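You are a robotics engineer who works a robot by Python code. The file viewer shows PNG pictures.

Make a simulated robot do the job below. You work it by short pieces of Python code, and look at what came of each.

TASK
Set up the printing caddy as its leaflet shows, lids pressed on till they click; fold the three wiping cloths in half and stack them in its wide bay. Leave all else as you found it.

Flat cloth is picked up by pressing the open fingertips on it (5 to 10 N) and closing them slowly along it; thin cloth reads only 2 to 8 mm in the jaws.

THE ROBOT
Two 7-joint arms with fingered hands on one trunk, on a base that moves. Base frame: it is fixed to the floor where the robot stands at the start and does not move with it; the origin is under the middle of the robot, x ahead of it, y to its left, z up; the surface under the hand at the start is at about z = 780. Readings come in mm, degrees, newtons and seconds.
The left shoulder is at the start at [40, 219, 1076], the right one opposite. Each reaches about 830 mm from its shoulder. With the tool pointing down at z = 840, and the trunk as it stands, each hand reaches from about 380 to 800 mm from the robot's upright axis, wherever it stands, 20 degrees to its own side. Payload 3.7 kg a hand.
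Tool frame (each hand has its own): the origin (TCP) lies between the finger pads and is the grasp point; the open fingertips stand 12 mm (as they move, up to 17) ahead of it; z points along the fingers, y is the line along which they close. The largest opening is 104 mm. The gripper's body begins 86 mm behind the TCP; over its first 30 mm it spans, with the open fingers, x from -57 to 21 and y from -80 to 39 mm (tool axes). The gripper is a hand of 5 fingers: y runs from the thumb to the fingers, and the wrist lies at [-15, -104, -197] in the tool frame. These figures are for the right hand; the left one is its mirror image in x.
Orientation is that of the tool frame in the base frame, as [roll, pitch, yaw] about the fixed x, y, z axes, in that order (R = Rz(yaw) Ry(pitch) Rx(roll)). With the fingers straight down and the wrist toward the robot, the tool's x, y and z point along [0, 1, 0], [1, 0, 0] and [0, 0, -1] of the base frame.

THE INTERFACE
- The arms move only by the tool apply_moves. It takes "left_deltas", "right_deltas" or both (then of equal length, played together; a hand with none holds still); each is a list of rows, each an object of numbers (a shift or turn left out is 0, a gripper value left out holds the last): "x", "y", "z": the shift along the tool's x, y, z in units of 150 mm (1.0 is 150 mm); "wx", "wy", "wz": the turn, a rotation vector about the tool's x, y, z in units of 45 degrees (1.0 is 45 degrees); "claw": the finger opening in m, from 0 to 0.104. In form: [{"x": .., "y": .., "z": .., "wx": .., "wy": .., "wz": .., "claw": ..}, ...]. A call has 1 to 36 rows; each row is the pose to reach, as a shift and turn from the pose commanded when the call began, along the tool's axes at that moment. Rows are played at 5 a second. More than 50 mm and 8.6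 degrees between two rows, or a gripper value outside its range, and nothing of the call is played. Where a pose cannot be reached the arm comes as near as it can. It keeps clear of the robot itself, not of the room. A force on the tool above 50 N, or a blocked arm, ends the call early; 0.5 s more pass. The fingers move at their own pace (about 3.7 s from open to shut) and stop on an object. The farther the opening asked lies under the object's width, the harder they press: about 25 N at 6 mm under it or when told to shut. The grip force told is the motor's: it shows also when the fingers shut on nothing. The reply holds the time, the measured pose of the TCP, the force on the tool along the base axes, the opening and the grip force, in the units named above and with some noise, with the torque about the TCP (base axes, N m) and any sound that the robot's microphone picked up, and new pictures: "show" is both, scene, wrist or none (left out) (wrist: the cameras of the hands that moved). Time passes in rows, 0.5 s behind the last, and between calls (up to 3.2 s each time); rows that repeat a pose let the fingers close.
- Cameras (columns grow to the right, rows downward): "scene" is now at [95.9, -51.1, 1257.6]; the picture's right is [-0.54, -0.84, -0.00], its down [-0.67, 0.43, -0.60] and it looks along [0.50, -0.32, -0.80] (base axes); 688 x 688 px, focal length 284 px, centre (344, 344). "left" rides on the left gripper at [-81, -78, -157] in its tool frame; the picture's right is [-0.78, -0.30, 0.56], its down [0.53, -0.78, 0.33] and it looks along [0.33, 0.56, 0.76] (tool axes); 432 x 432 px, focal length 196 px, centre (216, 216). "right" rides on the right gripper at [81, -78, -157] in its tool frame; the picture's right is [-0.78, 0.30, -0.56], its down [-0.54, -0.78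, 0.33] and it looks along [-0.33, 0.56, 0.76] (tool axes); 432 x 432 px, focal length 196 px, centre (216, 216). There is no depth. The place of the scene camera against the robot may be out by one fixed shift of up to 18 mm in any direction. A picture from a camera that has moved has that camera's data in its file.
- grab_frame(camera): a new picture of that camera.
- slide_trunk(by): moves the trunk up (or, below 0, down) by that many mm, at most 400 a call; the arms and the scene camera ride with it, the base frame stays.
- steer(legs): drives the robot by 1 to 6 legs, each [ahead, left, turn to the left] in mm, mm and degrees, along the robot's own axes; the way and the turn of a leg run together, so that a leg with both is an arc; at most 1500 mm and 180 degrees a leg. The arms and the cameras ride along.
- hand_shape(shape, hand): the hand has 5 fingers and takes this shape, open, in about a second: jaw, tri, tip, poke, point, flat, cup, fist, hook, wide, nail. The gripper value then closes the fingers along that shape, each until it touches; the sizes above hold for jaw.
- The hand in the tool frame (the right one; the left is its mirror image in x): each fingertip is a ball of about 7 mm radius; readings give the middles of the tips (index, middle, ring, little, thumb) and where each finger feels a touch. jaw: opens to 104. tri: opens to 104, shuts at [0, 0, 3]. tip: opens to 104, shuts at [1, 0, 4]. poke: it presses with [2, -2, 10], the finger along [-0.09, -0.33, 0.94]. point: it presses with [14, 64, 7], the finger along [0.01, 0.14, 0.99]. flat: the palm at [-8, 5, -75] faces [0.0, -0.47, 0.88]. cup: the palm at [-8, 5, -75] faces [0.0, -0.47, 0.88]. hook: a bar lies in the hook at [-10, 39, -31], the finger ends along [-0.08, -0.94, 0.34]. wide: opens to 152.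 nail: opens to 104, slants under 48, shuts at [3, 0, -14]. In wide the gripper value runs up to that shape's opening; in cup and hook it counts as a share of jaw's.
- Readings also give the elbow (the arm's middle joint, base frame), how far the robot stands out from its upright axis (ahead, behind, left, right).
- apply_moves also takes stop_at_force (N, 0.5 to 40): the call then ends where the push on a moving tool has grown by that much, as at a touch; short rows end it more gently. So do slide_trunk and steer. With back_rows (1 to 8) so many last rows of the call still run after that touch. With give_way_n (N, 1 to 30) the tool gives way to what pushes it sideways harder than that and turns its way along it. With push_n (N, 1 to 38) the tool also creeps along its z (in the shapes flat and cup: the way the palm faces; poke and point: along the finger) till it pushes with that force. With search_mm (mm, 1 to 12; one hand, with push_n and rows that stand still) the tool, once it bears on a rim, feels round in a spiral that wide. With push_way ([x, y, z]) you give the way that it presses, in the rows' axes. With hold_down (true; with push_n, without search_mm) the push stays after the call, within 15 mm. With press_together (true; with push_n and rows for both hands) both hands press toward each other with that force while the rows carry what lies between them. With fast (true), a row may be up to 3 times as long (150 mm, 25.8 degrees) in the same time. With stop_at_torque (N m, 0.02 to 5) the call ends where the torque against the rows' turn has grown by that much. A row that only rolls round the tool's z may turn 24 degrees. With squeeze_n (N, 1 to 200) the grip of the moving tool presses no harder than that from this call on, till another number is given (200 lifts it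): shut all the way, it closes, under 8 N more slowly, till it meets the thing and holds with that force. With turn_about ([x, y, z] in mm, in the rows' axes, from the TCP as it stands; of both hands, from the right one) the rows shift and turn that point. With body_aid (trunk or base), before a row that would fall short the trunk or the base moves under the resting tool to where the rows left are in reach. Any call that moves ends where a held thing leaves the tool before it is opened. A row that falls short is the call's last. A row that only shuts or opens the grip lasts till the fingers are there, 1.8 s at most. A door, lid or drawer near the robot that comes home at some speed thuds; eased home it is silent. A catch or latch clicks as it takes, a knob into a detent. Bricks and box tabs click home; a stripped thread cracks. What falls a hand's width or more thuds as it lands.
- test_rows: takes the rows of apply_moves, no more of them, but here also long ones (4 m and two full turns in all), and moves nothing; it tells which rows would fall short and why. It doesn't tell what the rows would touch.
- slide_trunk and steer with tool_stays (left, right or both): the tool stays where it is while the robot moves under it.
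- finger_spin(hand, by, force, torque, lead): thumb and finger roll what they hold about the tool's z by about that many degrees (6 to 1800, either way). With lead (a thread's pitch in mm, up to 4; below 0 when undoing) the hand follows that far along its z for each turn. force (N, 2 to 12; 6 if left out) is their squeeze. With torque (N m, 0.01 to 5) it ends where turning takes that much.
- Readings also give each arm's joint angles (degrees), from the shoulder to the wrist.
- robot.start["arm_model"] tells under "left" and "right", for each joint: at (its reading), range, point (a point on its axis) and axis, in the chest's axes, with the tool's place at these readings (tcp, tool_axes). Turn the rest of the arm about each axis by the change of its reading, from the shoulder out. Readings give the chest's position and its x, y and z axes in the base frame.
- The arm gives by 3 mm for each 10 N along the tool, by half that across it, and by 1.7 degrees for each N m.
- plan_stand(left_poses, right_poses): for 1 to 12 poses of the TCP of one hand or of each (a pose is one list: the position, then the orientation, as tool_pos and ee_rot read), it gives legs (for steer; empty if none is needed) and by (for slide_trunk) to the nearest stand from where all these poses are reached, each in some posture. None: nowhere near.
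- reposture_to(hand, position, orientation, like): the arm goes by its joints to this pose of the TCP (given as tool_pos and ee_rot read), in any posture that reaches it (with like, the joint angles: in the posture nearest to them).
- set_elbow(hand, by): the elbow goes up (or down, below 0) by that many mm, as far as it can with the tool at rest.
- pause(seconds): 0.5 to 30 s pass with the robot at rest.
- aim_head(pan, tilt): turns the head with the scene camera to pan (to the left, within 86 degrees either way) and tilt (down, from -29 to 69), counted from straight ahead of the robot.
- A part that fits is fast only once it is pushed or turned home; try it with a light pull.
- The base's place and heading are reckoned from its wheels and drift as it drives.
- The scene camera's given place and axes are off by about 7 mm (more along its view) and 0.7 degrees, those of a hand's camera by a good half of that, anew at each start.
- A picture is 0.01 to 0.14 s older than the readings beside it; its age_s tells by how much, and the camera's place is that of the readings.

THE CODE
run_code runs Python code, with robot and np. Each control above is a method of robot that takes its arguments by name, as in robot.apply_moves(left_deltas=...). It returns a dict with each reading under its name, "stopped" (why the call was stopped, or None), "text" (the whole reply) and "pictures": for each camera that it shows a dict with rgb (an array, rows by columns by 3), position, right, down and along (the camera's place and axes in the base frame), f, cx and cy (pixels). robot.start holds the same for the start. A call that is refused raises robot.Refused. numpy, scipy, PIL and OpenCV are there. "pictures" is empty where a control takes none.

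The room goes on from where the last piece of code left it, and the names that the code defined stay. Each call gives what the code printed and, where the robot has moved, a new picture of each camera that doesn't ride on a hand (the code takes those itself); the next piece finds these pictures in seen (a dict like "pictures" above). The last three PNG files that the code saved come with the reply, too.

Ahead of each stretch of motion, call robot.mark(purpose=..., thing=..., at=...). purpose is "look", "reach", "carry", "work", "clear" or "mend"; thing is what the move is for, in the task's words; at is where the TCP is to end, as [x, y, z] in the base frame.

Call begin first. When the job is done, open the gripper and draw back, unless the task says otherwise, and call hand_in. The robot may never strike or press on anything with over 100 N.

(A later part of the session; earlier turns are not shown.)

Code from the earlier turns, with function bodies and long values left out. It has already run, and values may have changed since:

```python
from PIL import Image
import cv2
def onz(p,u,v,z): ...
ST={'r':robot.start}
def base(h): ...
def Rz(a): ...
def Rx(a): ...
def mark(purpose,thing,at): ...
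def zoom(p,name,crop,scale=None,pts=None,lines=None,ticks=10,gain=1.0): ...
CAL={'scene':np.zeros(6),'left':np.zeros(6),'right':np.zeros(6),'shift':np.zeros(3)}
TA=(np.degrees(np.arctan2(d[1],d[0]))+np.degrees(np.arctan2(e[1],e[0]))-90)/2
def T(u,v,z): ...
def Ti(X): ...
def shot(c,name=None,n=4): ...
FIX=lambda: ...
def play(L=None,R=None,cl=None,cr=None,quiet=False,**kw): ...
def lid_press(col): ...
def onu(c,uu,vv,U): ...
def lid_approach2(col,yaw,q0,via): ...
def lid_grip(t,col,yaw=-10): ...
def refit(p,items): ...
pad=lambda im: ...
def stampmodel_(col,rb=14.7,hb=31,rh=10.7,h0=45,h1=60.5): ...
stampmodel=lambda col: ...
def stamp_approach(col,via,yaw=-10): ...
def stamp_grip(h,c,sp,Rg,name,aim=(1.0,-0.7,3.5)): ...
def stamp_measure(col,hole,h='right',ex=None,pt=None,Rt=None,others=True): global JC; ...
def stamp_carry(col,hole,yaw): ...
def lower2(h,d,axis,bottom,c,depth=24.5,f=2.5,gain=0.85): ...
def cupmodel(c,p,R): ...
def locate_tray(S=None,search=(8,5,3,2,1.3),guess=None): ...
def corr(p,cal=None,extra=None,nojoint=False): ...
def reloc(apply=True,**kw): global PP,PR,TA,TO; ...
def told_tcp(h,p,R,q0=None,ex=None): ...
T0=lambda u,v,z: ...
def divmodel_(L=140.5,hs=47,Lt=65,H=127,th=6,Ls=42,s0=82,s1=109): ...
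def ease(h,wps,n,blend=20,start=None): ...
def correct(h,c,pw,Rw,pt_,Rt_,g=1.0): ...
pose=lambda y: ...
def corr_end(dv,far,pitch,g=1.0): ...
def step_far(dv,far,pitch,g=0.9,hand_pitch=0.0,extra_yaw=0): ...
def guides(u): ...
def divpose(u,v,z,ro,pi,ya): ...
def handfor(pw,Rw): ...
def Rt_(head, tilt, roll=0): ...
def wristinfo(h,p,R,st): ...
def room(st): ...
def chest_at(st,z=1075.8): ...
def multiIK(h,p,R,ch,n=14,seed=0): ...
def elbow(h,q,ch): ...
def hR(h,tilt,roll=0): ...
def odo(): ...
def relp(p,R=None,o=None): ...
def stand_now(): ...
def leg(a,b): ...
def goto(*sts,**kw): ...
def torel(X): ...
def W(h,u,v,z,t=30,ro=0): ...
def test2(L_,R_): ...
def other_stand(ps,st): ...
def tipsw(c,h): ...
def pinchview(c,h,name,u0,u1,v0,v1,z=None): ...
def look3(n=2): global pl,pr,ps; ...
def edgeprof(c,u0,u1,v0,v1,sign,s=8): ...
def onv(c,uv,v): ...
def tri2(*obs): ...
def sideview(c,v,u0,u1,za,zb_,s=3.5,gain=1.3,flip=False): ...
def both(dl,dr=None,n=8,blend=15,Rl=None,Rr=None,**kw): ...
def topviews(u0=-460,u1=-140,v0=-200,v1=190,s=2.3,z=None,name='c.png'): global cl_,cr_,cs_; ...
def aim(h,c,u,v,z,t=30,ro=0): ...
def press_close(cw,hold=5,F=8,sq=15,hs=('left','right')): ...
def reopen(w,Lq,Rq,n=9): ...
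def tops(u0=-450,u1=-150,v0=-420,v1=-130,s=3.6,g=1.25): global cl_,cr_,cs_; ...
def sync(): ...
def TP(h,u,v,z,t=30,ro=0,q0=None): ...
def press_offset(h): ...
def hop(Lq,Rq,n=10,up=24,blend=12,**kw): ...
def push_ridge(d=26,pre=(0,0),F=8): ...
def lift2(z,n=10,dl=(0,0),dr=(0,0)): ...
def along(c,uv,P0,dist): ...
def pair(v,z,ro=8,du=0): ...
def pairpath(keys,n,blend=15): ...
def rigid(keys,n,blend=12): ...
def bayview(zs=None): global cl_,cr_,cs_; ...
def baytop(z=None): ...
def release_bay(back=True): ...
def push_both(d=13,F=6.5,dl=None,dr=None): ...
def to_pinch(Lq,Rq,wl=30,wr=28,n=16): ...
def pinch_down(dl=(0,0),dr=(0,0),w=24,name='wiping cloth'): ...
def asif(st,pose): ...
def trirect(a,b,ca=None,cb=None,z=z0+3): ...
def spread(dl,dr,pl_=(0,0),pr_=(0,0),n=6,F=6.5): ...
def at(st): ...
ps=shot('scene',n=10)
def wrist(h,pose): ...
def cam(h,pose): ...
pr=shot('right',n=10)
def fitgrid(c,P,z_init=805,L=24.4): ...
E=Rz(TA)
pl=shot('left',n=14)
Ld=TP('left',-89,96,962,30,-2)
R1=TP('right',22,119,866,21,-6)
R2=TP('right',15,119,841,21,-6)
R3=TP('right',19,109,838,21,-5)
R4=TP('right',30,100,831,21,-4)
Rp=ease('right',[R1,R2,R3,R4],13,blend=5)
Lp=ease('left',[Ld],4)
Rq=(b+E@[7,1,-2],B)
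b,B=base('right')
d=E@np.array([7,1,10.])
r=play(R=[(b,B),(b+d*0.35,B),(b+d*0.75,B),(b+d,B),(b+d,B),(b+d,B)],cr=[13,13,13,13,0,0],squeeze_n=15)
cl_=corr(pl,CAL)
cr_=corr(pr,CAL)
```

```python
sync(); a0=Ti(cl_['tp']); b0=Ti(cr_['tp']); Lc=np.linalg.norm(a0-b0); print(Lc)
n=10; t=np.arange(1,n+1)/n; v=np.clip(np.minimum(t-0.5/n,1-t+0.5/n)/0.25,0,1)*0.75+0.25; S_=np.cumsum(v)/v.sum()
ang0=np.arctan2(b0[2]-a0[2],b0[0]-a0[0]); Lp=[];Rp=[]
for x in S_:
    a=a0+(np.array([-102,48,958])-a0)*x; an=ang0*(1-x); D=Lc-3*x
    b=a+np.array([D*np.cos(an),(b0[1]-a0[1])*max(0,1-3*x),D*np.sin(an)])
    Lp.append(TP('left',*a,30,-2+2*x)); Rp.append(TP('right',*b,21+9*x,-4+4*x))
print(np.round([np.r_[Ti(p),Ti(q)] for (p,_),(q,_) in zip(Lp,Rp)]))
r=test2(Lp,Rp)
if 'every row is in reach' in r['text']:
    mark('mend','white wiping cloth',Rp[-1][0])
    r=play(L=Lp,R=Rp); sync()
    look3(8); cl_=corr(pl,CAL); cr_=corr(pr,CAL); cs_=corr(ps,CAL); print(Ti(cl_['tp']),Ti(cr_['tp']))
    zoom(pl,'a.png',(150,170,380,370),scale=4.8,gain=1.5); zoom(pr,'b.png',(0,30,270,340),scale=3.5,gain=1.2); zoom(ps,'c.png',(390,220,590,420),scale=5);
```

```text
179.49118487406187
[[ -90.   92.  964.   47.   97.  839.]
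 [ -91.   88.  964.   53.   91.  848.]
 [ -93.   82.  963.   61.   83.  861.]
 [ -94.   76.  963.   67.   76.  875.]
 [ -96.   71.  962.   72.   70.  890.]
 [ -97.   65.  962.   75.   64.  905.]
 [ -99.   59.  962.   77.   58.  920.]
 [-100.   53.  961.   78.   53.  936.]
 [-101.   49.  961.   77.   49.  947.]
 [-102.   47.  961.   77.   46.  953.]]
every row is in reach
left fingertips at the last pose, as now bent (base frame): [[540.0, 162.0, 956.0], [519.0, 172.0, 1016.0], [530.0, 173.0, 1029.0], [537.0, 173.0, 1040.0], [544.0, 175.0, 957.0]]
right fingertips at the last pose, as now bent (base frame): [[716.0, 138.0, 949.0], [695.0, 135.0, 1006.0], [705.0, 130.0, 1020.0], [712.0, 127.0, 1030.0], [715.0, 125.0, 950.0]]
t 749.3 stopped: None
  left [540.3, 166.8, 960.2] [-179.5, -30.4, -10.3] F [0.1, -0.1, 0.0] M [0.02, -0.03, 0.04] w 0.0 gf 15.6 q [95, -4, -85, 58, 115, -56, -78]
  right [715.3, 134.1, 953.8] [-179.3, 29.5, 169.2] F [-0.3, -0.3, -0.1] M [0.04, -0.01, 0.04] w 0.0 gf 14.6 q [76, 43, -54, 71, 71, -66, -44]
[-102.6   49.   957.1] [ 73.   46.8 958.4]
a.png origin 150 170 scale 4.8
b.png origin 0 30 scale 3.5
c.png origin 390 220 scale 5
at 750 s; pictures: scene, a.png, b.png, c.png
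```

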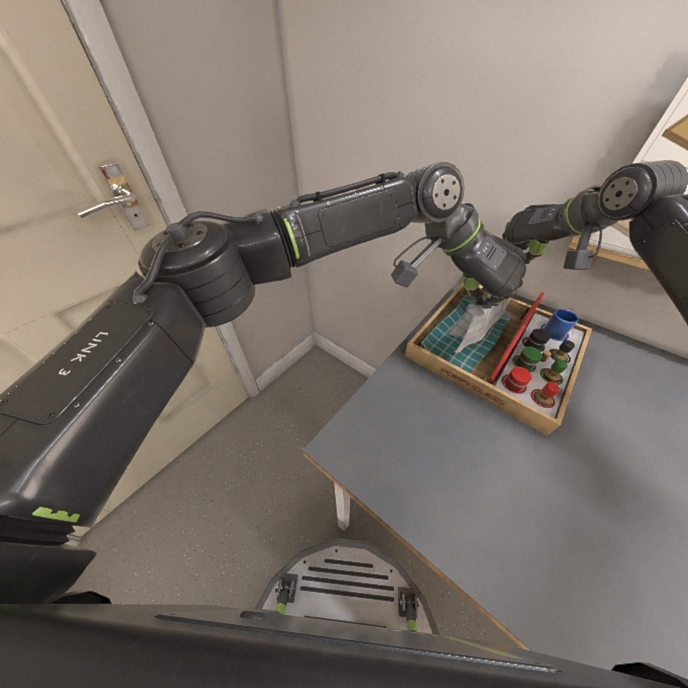

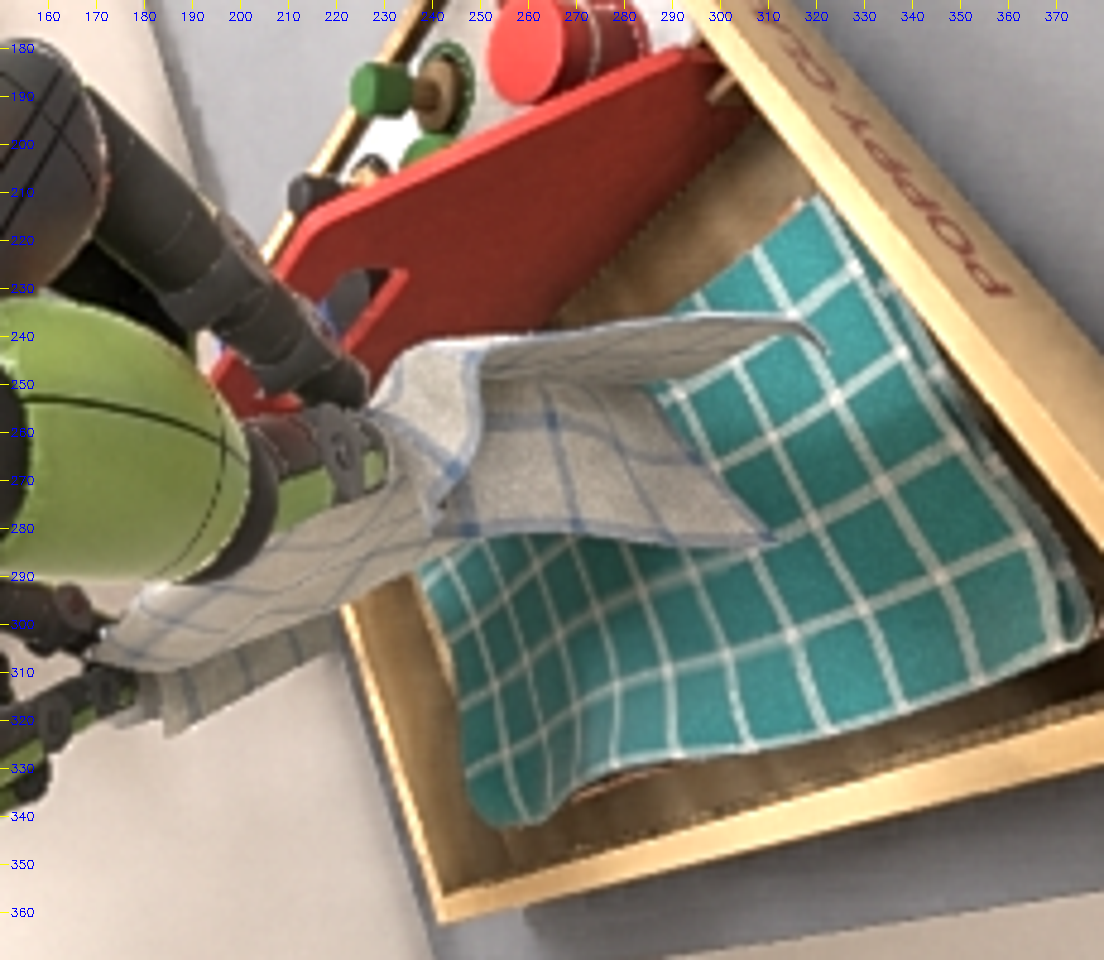

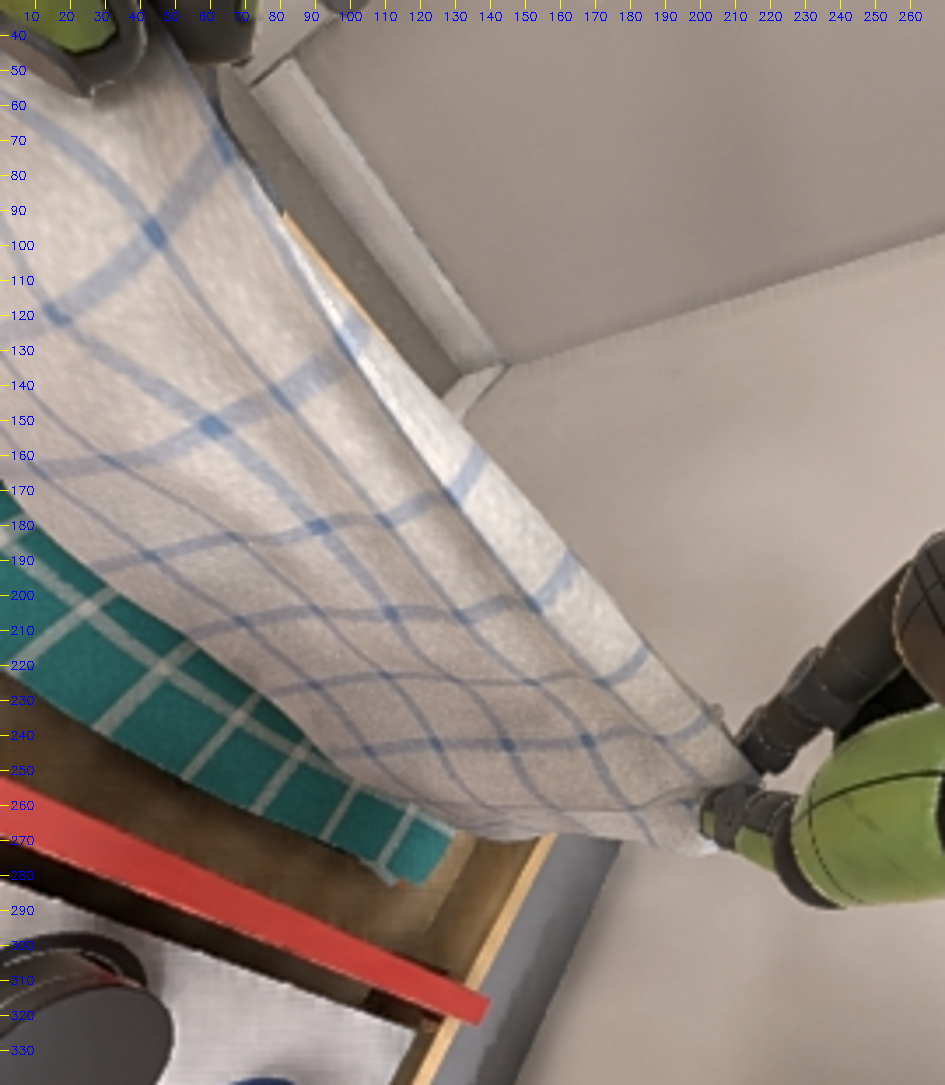

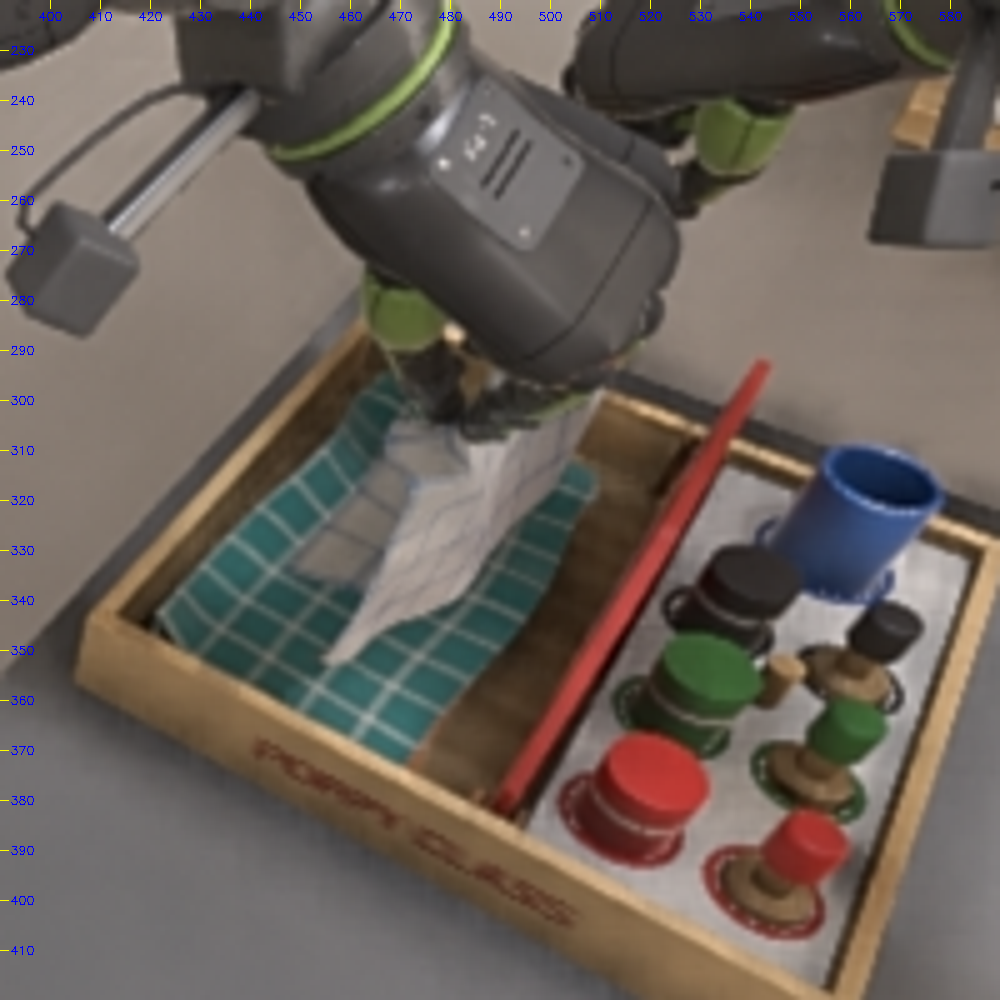

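```python
pl=shot('left',n=12); cl_=corr(pl,CAL)
print('lower corner',tri2((cl_,(311,282.3)),(cs_,(448.5,334))),'upper corner',tri2((cl_,(322.5,243.5)),(cs_,(455,352.5))))
print('fold end',tri2((cl_,(245,267.5)),(cs_,(468,304.5))))
for uv in [(311,282.3),(322.5,243.5),(285,250),(296,266)]: print(uv,[np.round(Ti(onz(cl_,*uv,z))) for z in (880,860,840,825)])
im=zoom(pl,None,(220,225,330,300),scale=11,gain=1.0); Image.fromarray(np.clip((im.astype(float)-40)*2.0,0,255).astype(np.uint8)).save('a.png')
im=zoom(pl,None,(160,265,255,330),scale=12,gain=1.0); Image.fromarray(np.clip((im.astype(float)-40)*2.2,0,255).astype(np.uint8)).save('b.png')
Image.fromarray(sideview(cr_,42,-130,140,800,990,s=4,gain=1.2)).save('c.png')
```

```text
lower corner (array([-87.3,  89.3, 838.5]), [np.float64(2.3), np.float64(1.2)]) upper corner (array([-122.8,   58.1,  832.1]), [np.float64(3.7), np.float64(2.0)])
fold end (array([-111.1,   70.1,  943.2]), [np.float64(4.1), np.float64(2.1)])
(311, 282.3) [array([-121.,   97.,  880.]), array([-106.,   94.,  860.]), array([-91.,  91., 840.]), array([-80.,  89., 825.])]
(322.5, 243.5) [array([-153.,   75.,  880.]), array([-142.,   69.,  860.]), array([-131.,   63.,  840.]), array([-122.,   59.,  825.])]
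(285, 250) [array([-113.,   58.,  880.]), array([-97.,  50., 860.]), array([-81.,  42., 840.]), array([-69.,  37., 825.])]
(296, 266) [array([-115.,   78.,  880.]), array([-100.,   72.,  860.]), array([-84.,  67., 840.]), array([-72.,  63., 825.])]
at 750 s; pictures: a.png, b.png, c.png
```

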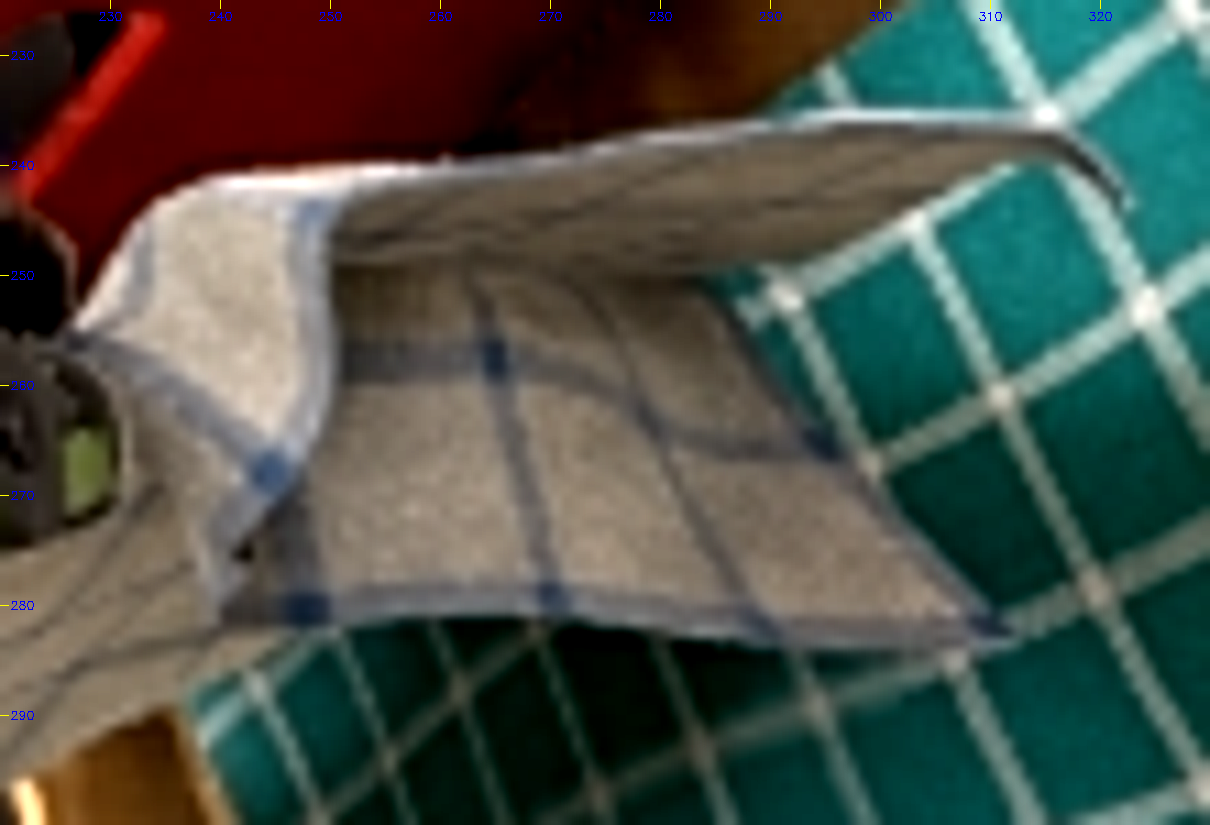

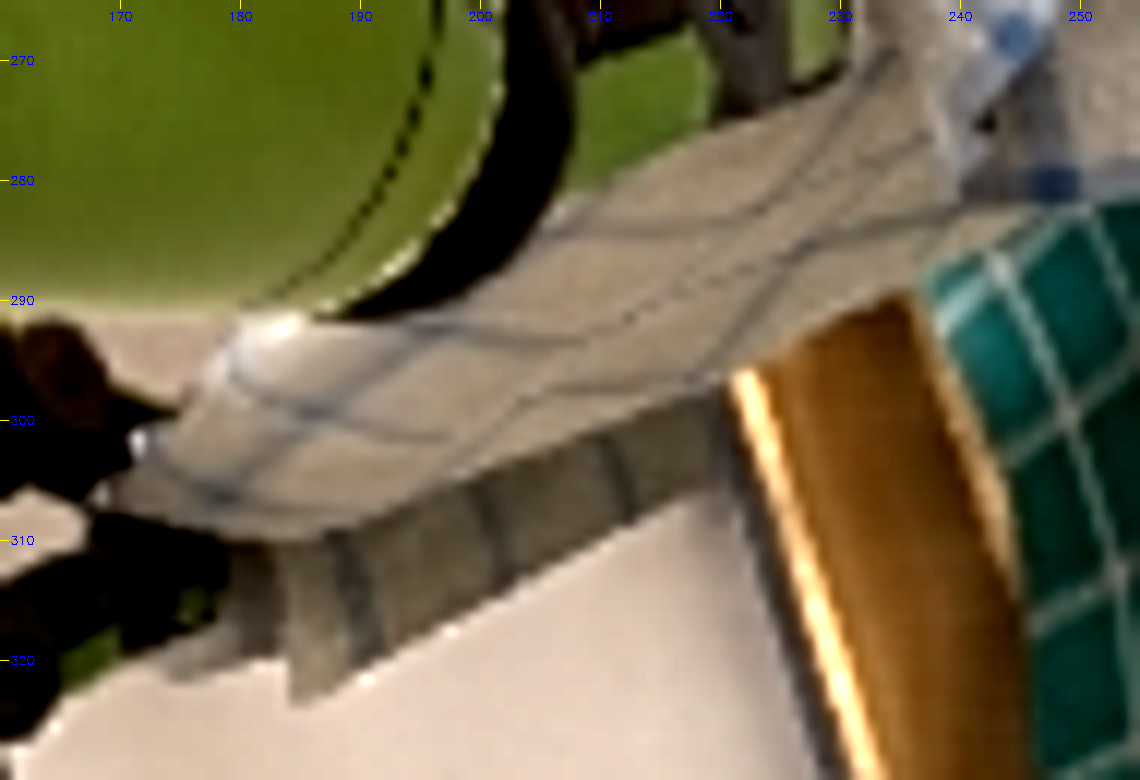

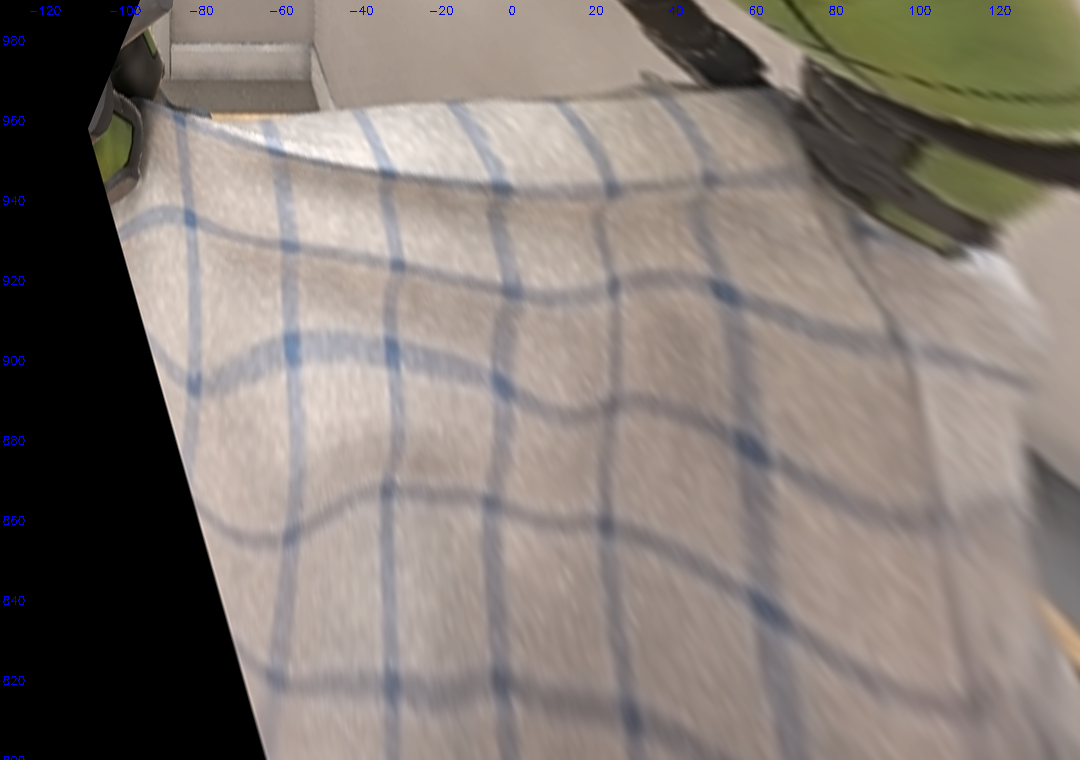

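```python
def TQ(h,u,v,z,t,ro=0,yw=0): return told_tcp(h,T(u,v,z),Rz(TA)@Rx(-ro)@Rz(yw)@hR(h,t,0))
print(np.abs(Rx(-8)@hR('left',30,0)-hR('left',30,8)).max())
sync()
Lq=TQ('left',-103,30,958,10,0,18); Rq=TQ('right',73,30,957,45,0,0)
Lp=ease('left',[Lq],7); Rp=ease('right',[Rq],7)
r=test2(Lp+[TQ('left',-103,0,925,10,0,18),TQ('left',-103,120,836,10,6,18)],Rp+[TQ('right',73,0,925,45,0,0),TQ('right',73,120,836,45,8,0)])
for P_ in (Rq,TQ('right',73,0,925,45,0,0),TQ('right',73,120,836,45,8,0)): print(wrist('right',P_),cam('right',P_))
```

```text
0.0
every row is in reach
left fingertips at the last pose, as now bent (base frame): [[551.0, 231.0, 835.0], [551.0, 244.0, 897.0], [565.0, 250.0, 905.0], [576.0, 254.0, 913.0], [551.0, 245.0, 833.0]]
right fingertips at the last pose, as now bent (base frame): [[728.0, 209.0, 827.0], [692.0, 217.0, 879.0], [698.0, 216.0, 896.0], [704.0, 215.0, 907.0], [727.0, 196.0, 830.0]]
[ -54.  -73. 1104.] [ -94.  -47. 1007.]
[ -54. -104. 1071.] [-94. -78. 975.]
[-55.  38. 995.] [-95.  50. 896.]
at 750 s; pictures: scene
```

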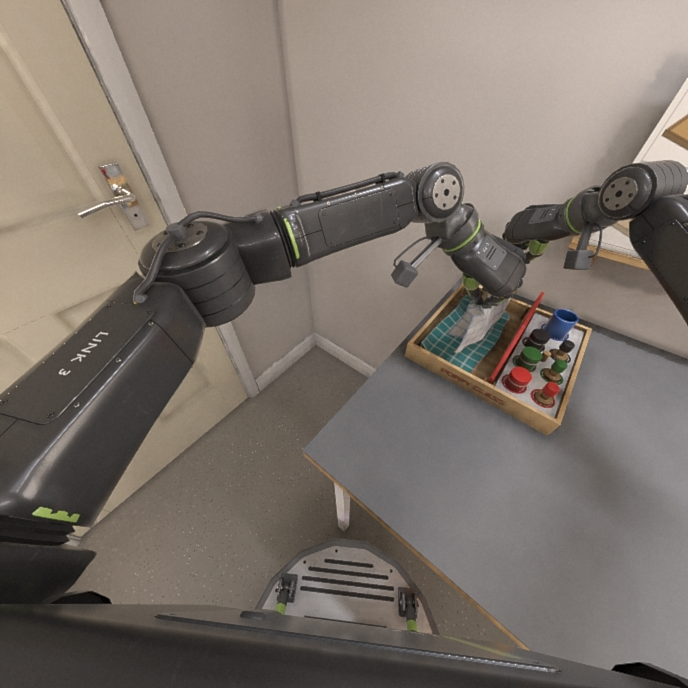

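```python
Rq=TQ('right',73,28,957,43,-3,0); Rp=ease('right',[Rq],7)
mark('mend','white wiping cloth',Lq[0])
r=play(L=Lp,R=Rp); sync()
look3(8); cl_=corr(pl,CAL); cr_=corr(pr,CAL); cs_=corr(ps,CAL); print(Ti(cl_['tp']),Ti(cr_['tp']))
zoom(pl,'a.png',(130,170,360,400),scale=4.5,gain=1.5); zoom(pr,'b.png',(0,30,270,340),scale=3.5,gain=1.2); zoom(ps,'c.png',(390,220,590,420),scale=5);
```

```text
t 751.7 stopped: None
  left [535.7, 148.1, 960.6] [179.4, -9.9, 7.9] F [0.5, -0.1, 0.0] M [0.0, -0.04, 0.02] w 0.0 gf 15.0 q [98, -16, -86, 38, 118, -67, -58]
  right [710.9, 115.9, 952.2] [176.3, 42.7, 166.8] F [-0.7, 0.0, -0.1] M [0.02, -0.02, 0.0] w 0.0 gf 15.4 q [69, 52, -53, 87, 61, -54, -39]
[-103.5   29.7  958.1] [ 71.9  28.  956.6]
a.png origin 130 170 scale 4.5
b.png origin 0 30 scale 3.5
c.png origin 390 220 scale 5
at 752 s; pictures: scene, a.png, b.png, c.png
```

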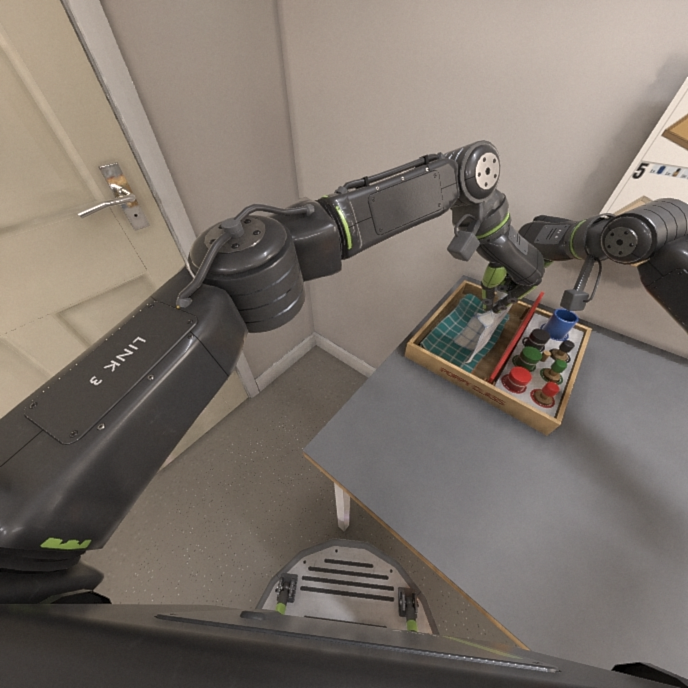

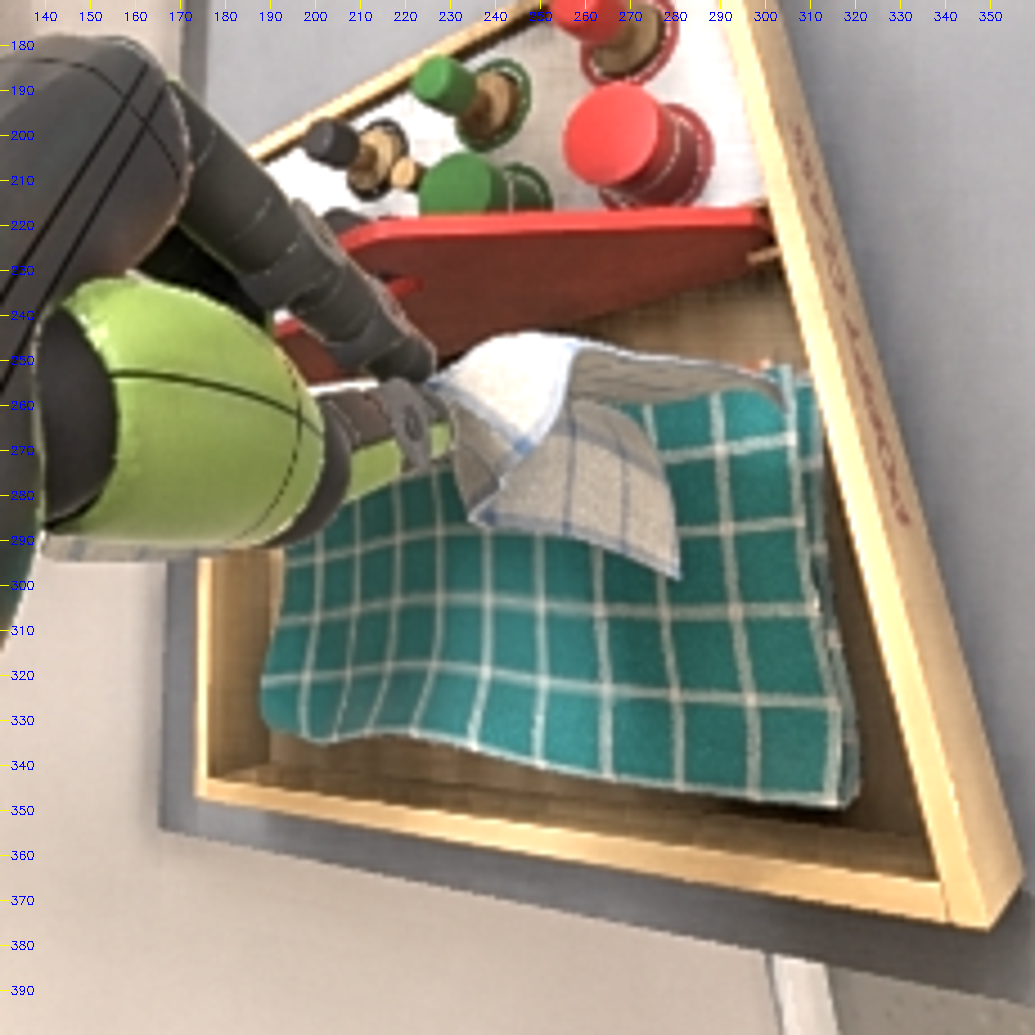

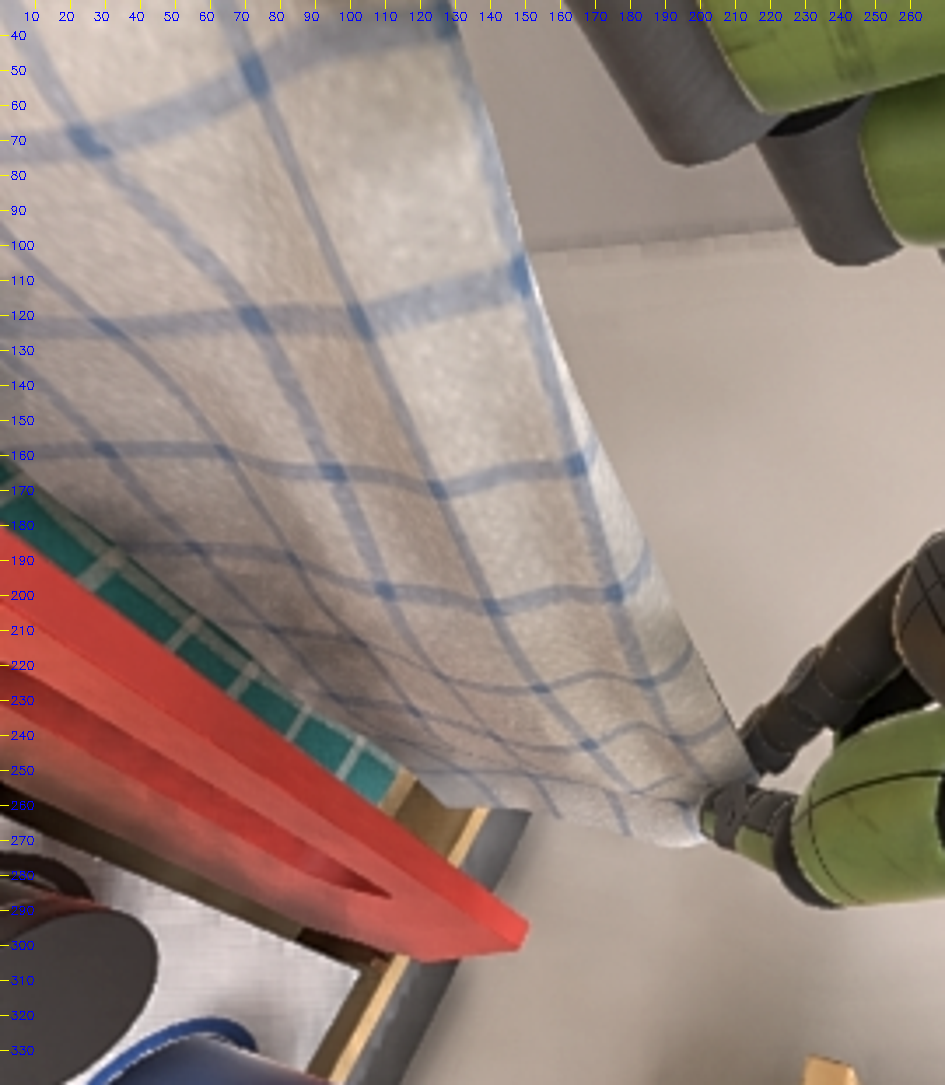

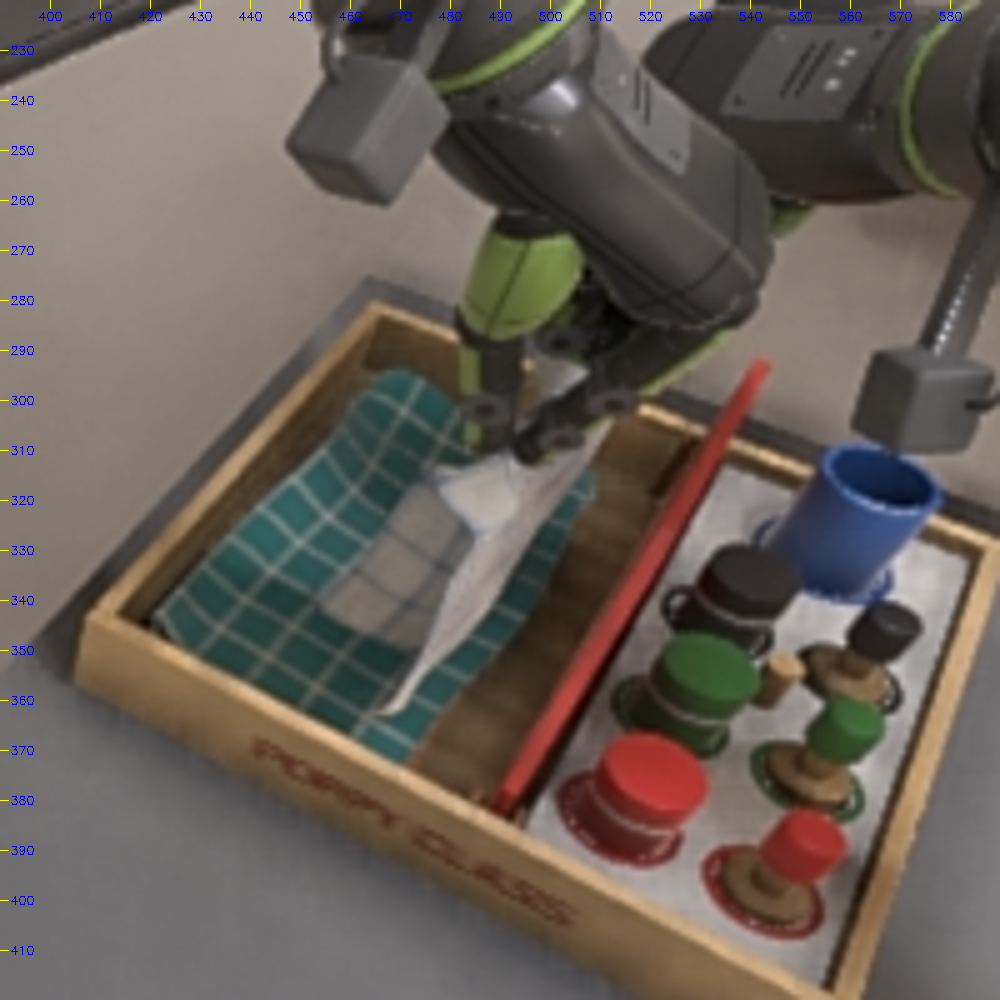

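```python
pl=shot('left',n=12); cl_=corr(pl,CAL); ps=shot('scene',n=12); cs_=corr(ps,CAL); tp=Ti(cl_['tp'])
for k,a,b in [('crease end',(246,269),(482,322)),('l4',(237,285),(477,314)),('corner',(281,298),(454,341)),('upper corner',(303,260),(466,362)),('l6',(257,249),(488,326))]:
    X,e=tri2((cl_,a),(cs_,b)); print(k,X,np.round(X-tp),e)
im=zoom(pl,None,(215,235,315,310),scale=12,gain=1.0); Image.fromarray(np.clip((im.astype(float)-40)*1.7,0,255).astype(np.uint8)).save('a.png')
im=zoom(ps,None,(440,285,525,372),scale=12,gain=1.0); Image.fromarray(np.clip((im.astype(float)-30)*1.7,0,255).astype(np.uint8)).save('b.png')
print(Ti(cl_['position']),Ti(cs_['position']))
```

```text
crease end [-104.    38.9  916.6] [ -1.   9. -41.] [np.float64(3.4), np.float64(2.1)]
l4 [-92.9  53.9 920.4] [ 11.  24. -38.] [np.float64(3.4), np.float64(2.0)]
corner [-103.3   71.1  844.4] [   0.   41. -114.] [np.float64(2.1), np.float64(1.2)]
upper corner [-139.8   29.6  842.4] [ -36.   -0. -116.] [np.float64(2.5), np.float64(1.6)]
l6 [-131.1   25.1  934.9] [-28.  -5. -23.] [np.float64(4.3), np.float64(2.6)]
[-227.4   69.2 1095. ] [-556.    -8.2 1278. ]
at 752 s; pictures: a.png, b.png
```

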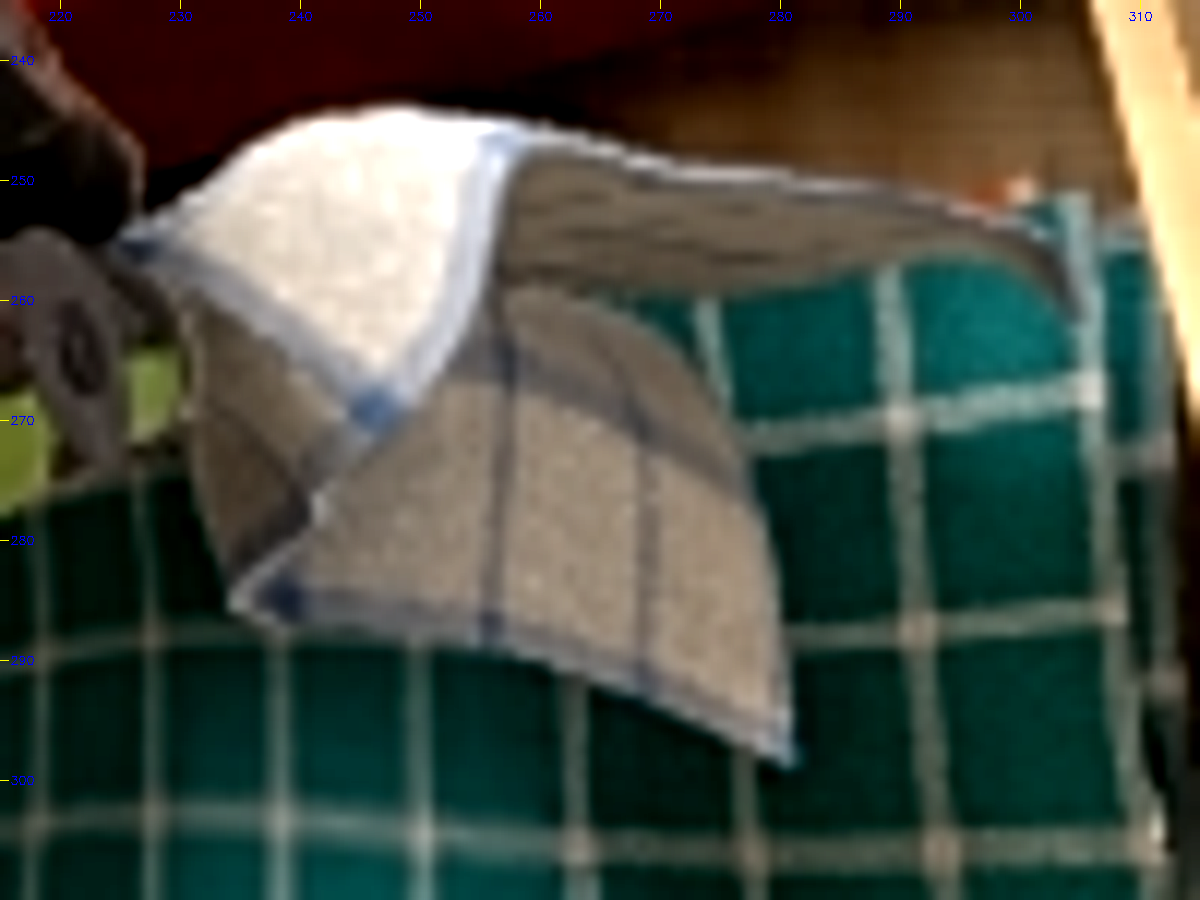

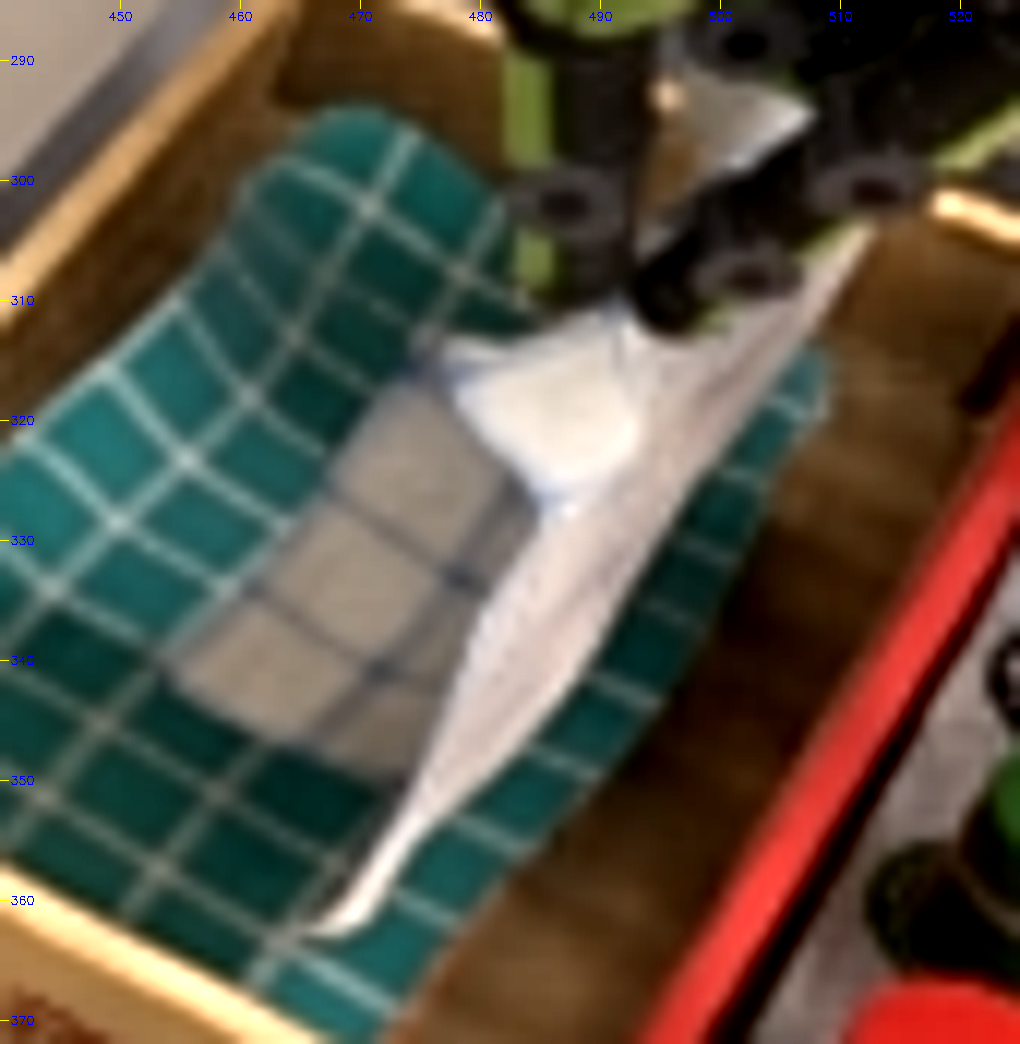

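```python
look3(1)
```

```text
at 752 s; pictures: a.png, b.png
```

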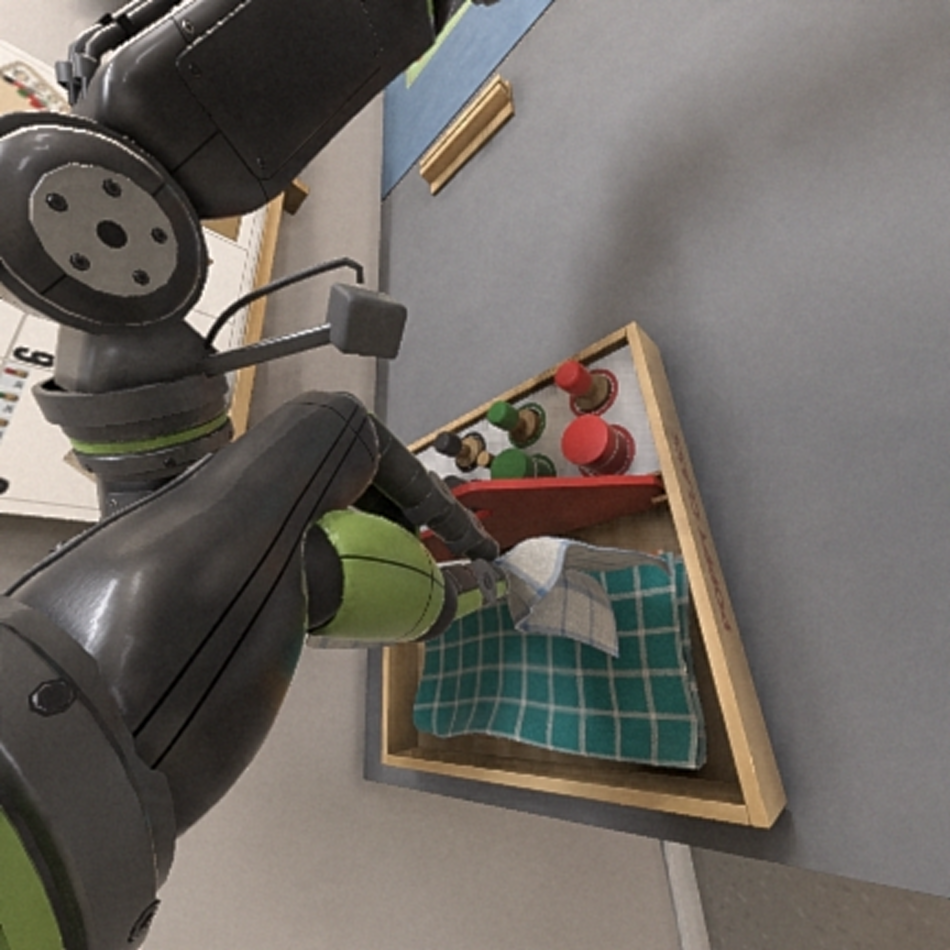

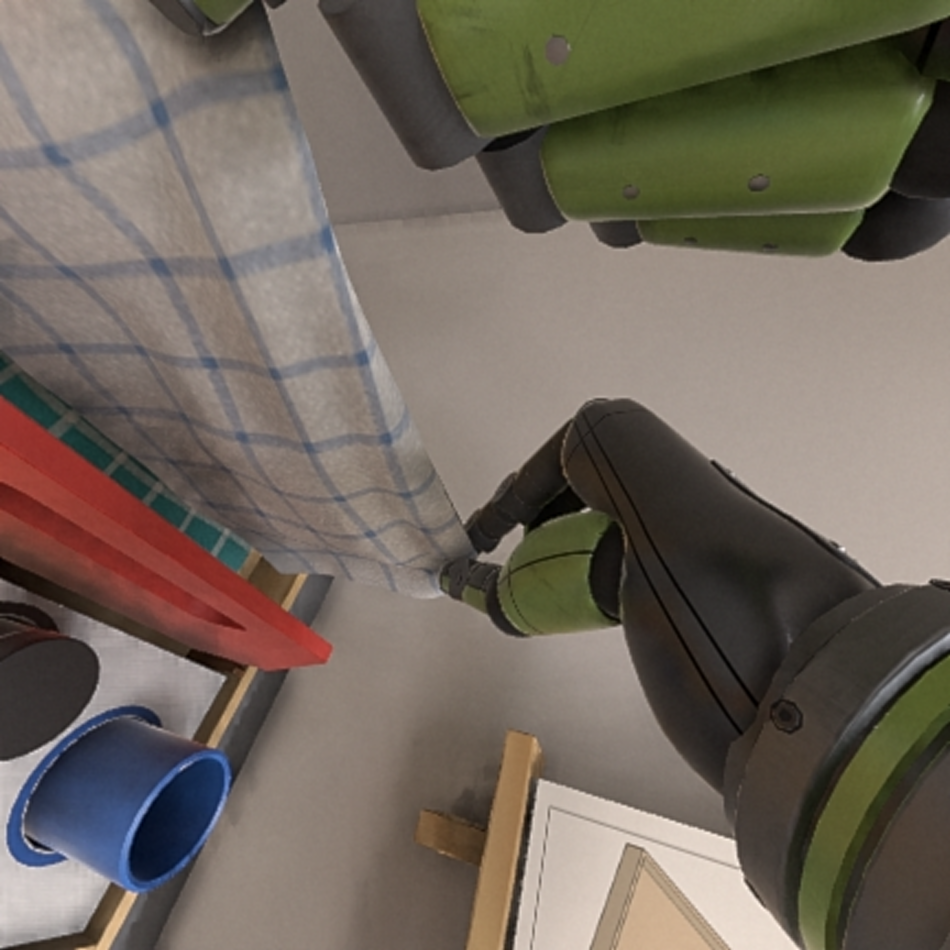

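```python
look3(4); cl_=corr(pl,CAL); cr_=corr(pr,CAL); cs_=corr(ps,CAL)
zoom(pl,'a.png',(200,220,340,360),scale=7,gain=1.3)
Image.fromarray(cv2.resize(ps['rgb'],None,fx=1.5,fy=1.5,interpolation=cv2.INTER_CUBIC)).save('b.png')
zoom(ps,'c.png',(390,240,590,440),scale=5)
print(Ti(cl_['tp']),Ti(cr_['tp']))
print(ST['r']['text'])
```

```text
a.png origin 200 220 scale 7
c.png origin 390 240 scale 5
[-103.5   29.7  958.1] [ 71.9  28.  956.6]
t: 751.7
left_tool_pos: [535.7, 148.1, 960.6]
left_ee_rot: [179.4, -9.9, 7.9]
left_wrist_force: [0.5, -0.1, 0.0]
left_moment: [0.0, -0.04, 0.02]
left_gripper_width: 0.0
left_grasp_force: 15.0
left_shape: tip
left_fingertips: [[-2.6, 3.3, 4.2], [8.7, -1.8, -59.2], [25.0, -5.2, -64.7], [37.4, -5.9, -71.0], [0.0, -9.3, 4.3]]
left_joint angles: [97.8, -16.0, -86.0, 38.3, 118.1, -66.8, -58.1]
left_elbow: [240.1, 386.0, 1122.0]
right_tool_pos: [710.9, 115.9, 952.2]
right_ee_rot: [176.3, 42.7, 166.8]
right_wrist_force: [-0.7, 0.0, -0.1]
right_moment: [0.02, -0.02, 0.0]
right_gripper_width: 0.0
right_grasp_force: 15.4
right_shape: tip
right_fingertips: [[2.1, 4.0, 4.0], [-8.9, -0.9, -59.0], [-24.7, -4.2, -66.6], [-37.2, -5.1, -69.8], [-0.2, -9.0, 3.6]]
right_joint angles: [68.6, 51.8, -52.7, 86.8, 61.4, -54.2, -39.4]
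right_elbow: [378.0, -177.1, 1015.1]
left joints allow a turn about the tool's z of: [0.0, -70.0]
right joints allow a turn about the tool's z of: [40.0, -150.0]
trunk travel left (down, up): [-316.0, 156.0]
robot x, y, heading: [-24.4, 148.8, 23.6]
stands out: [680.0, 390.0, 280.0, 540.0]
chest position: [-20.2, 146.9, 1079.3]
chest axes: [[0.9167, 0.3996, -0.0026], [-0.3996, 0.9167, 0.0023], [0.0033, -0.0011, 1.0]]
head pan, tilt: [5.0, 47.9]
at 752 s; pictures: a.png, b.png, c.png
```

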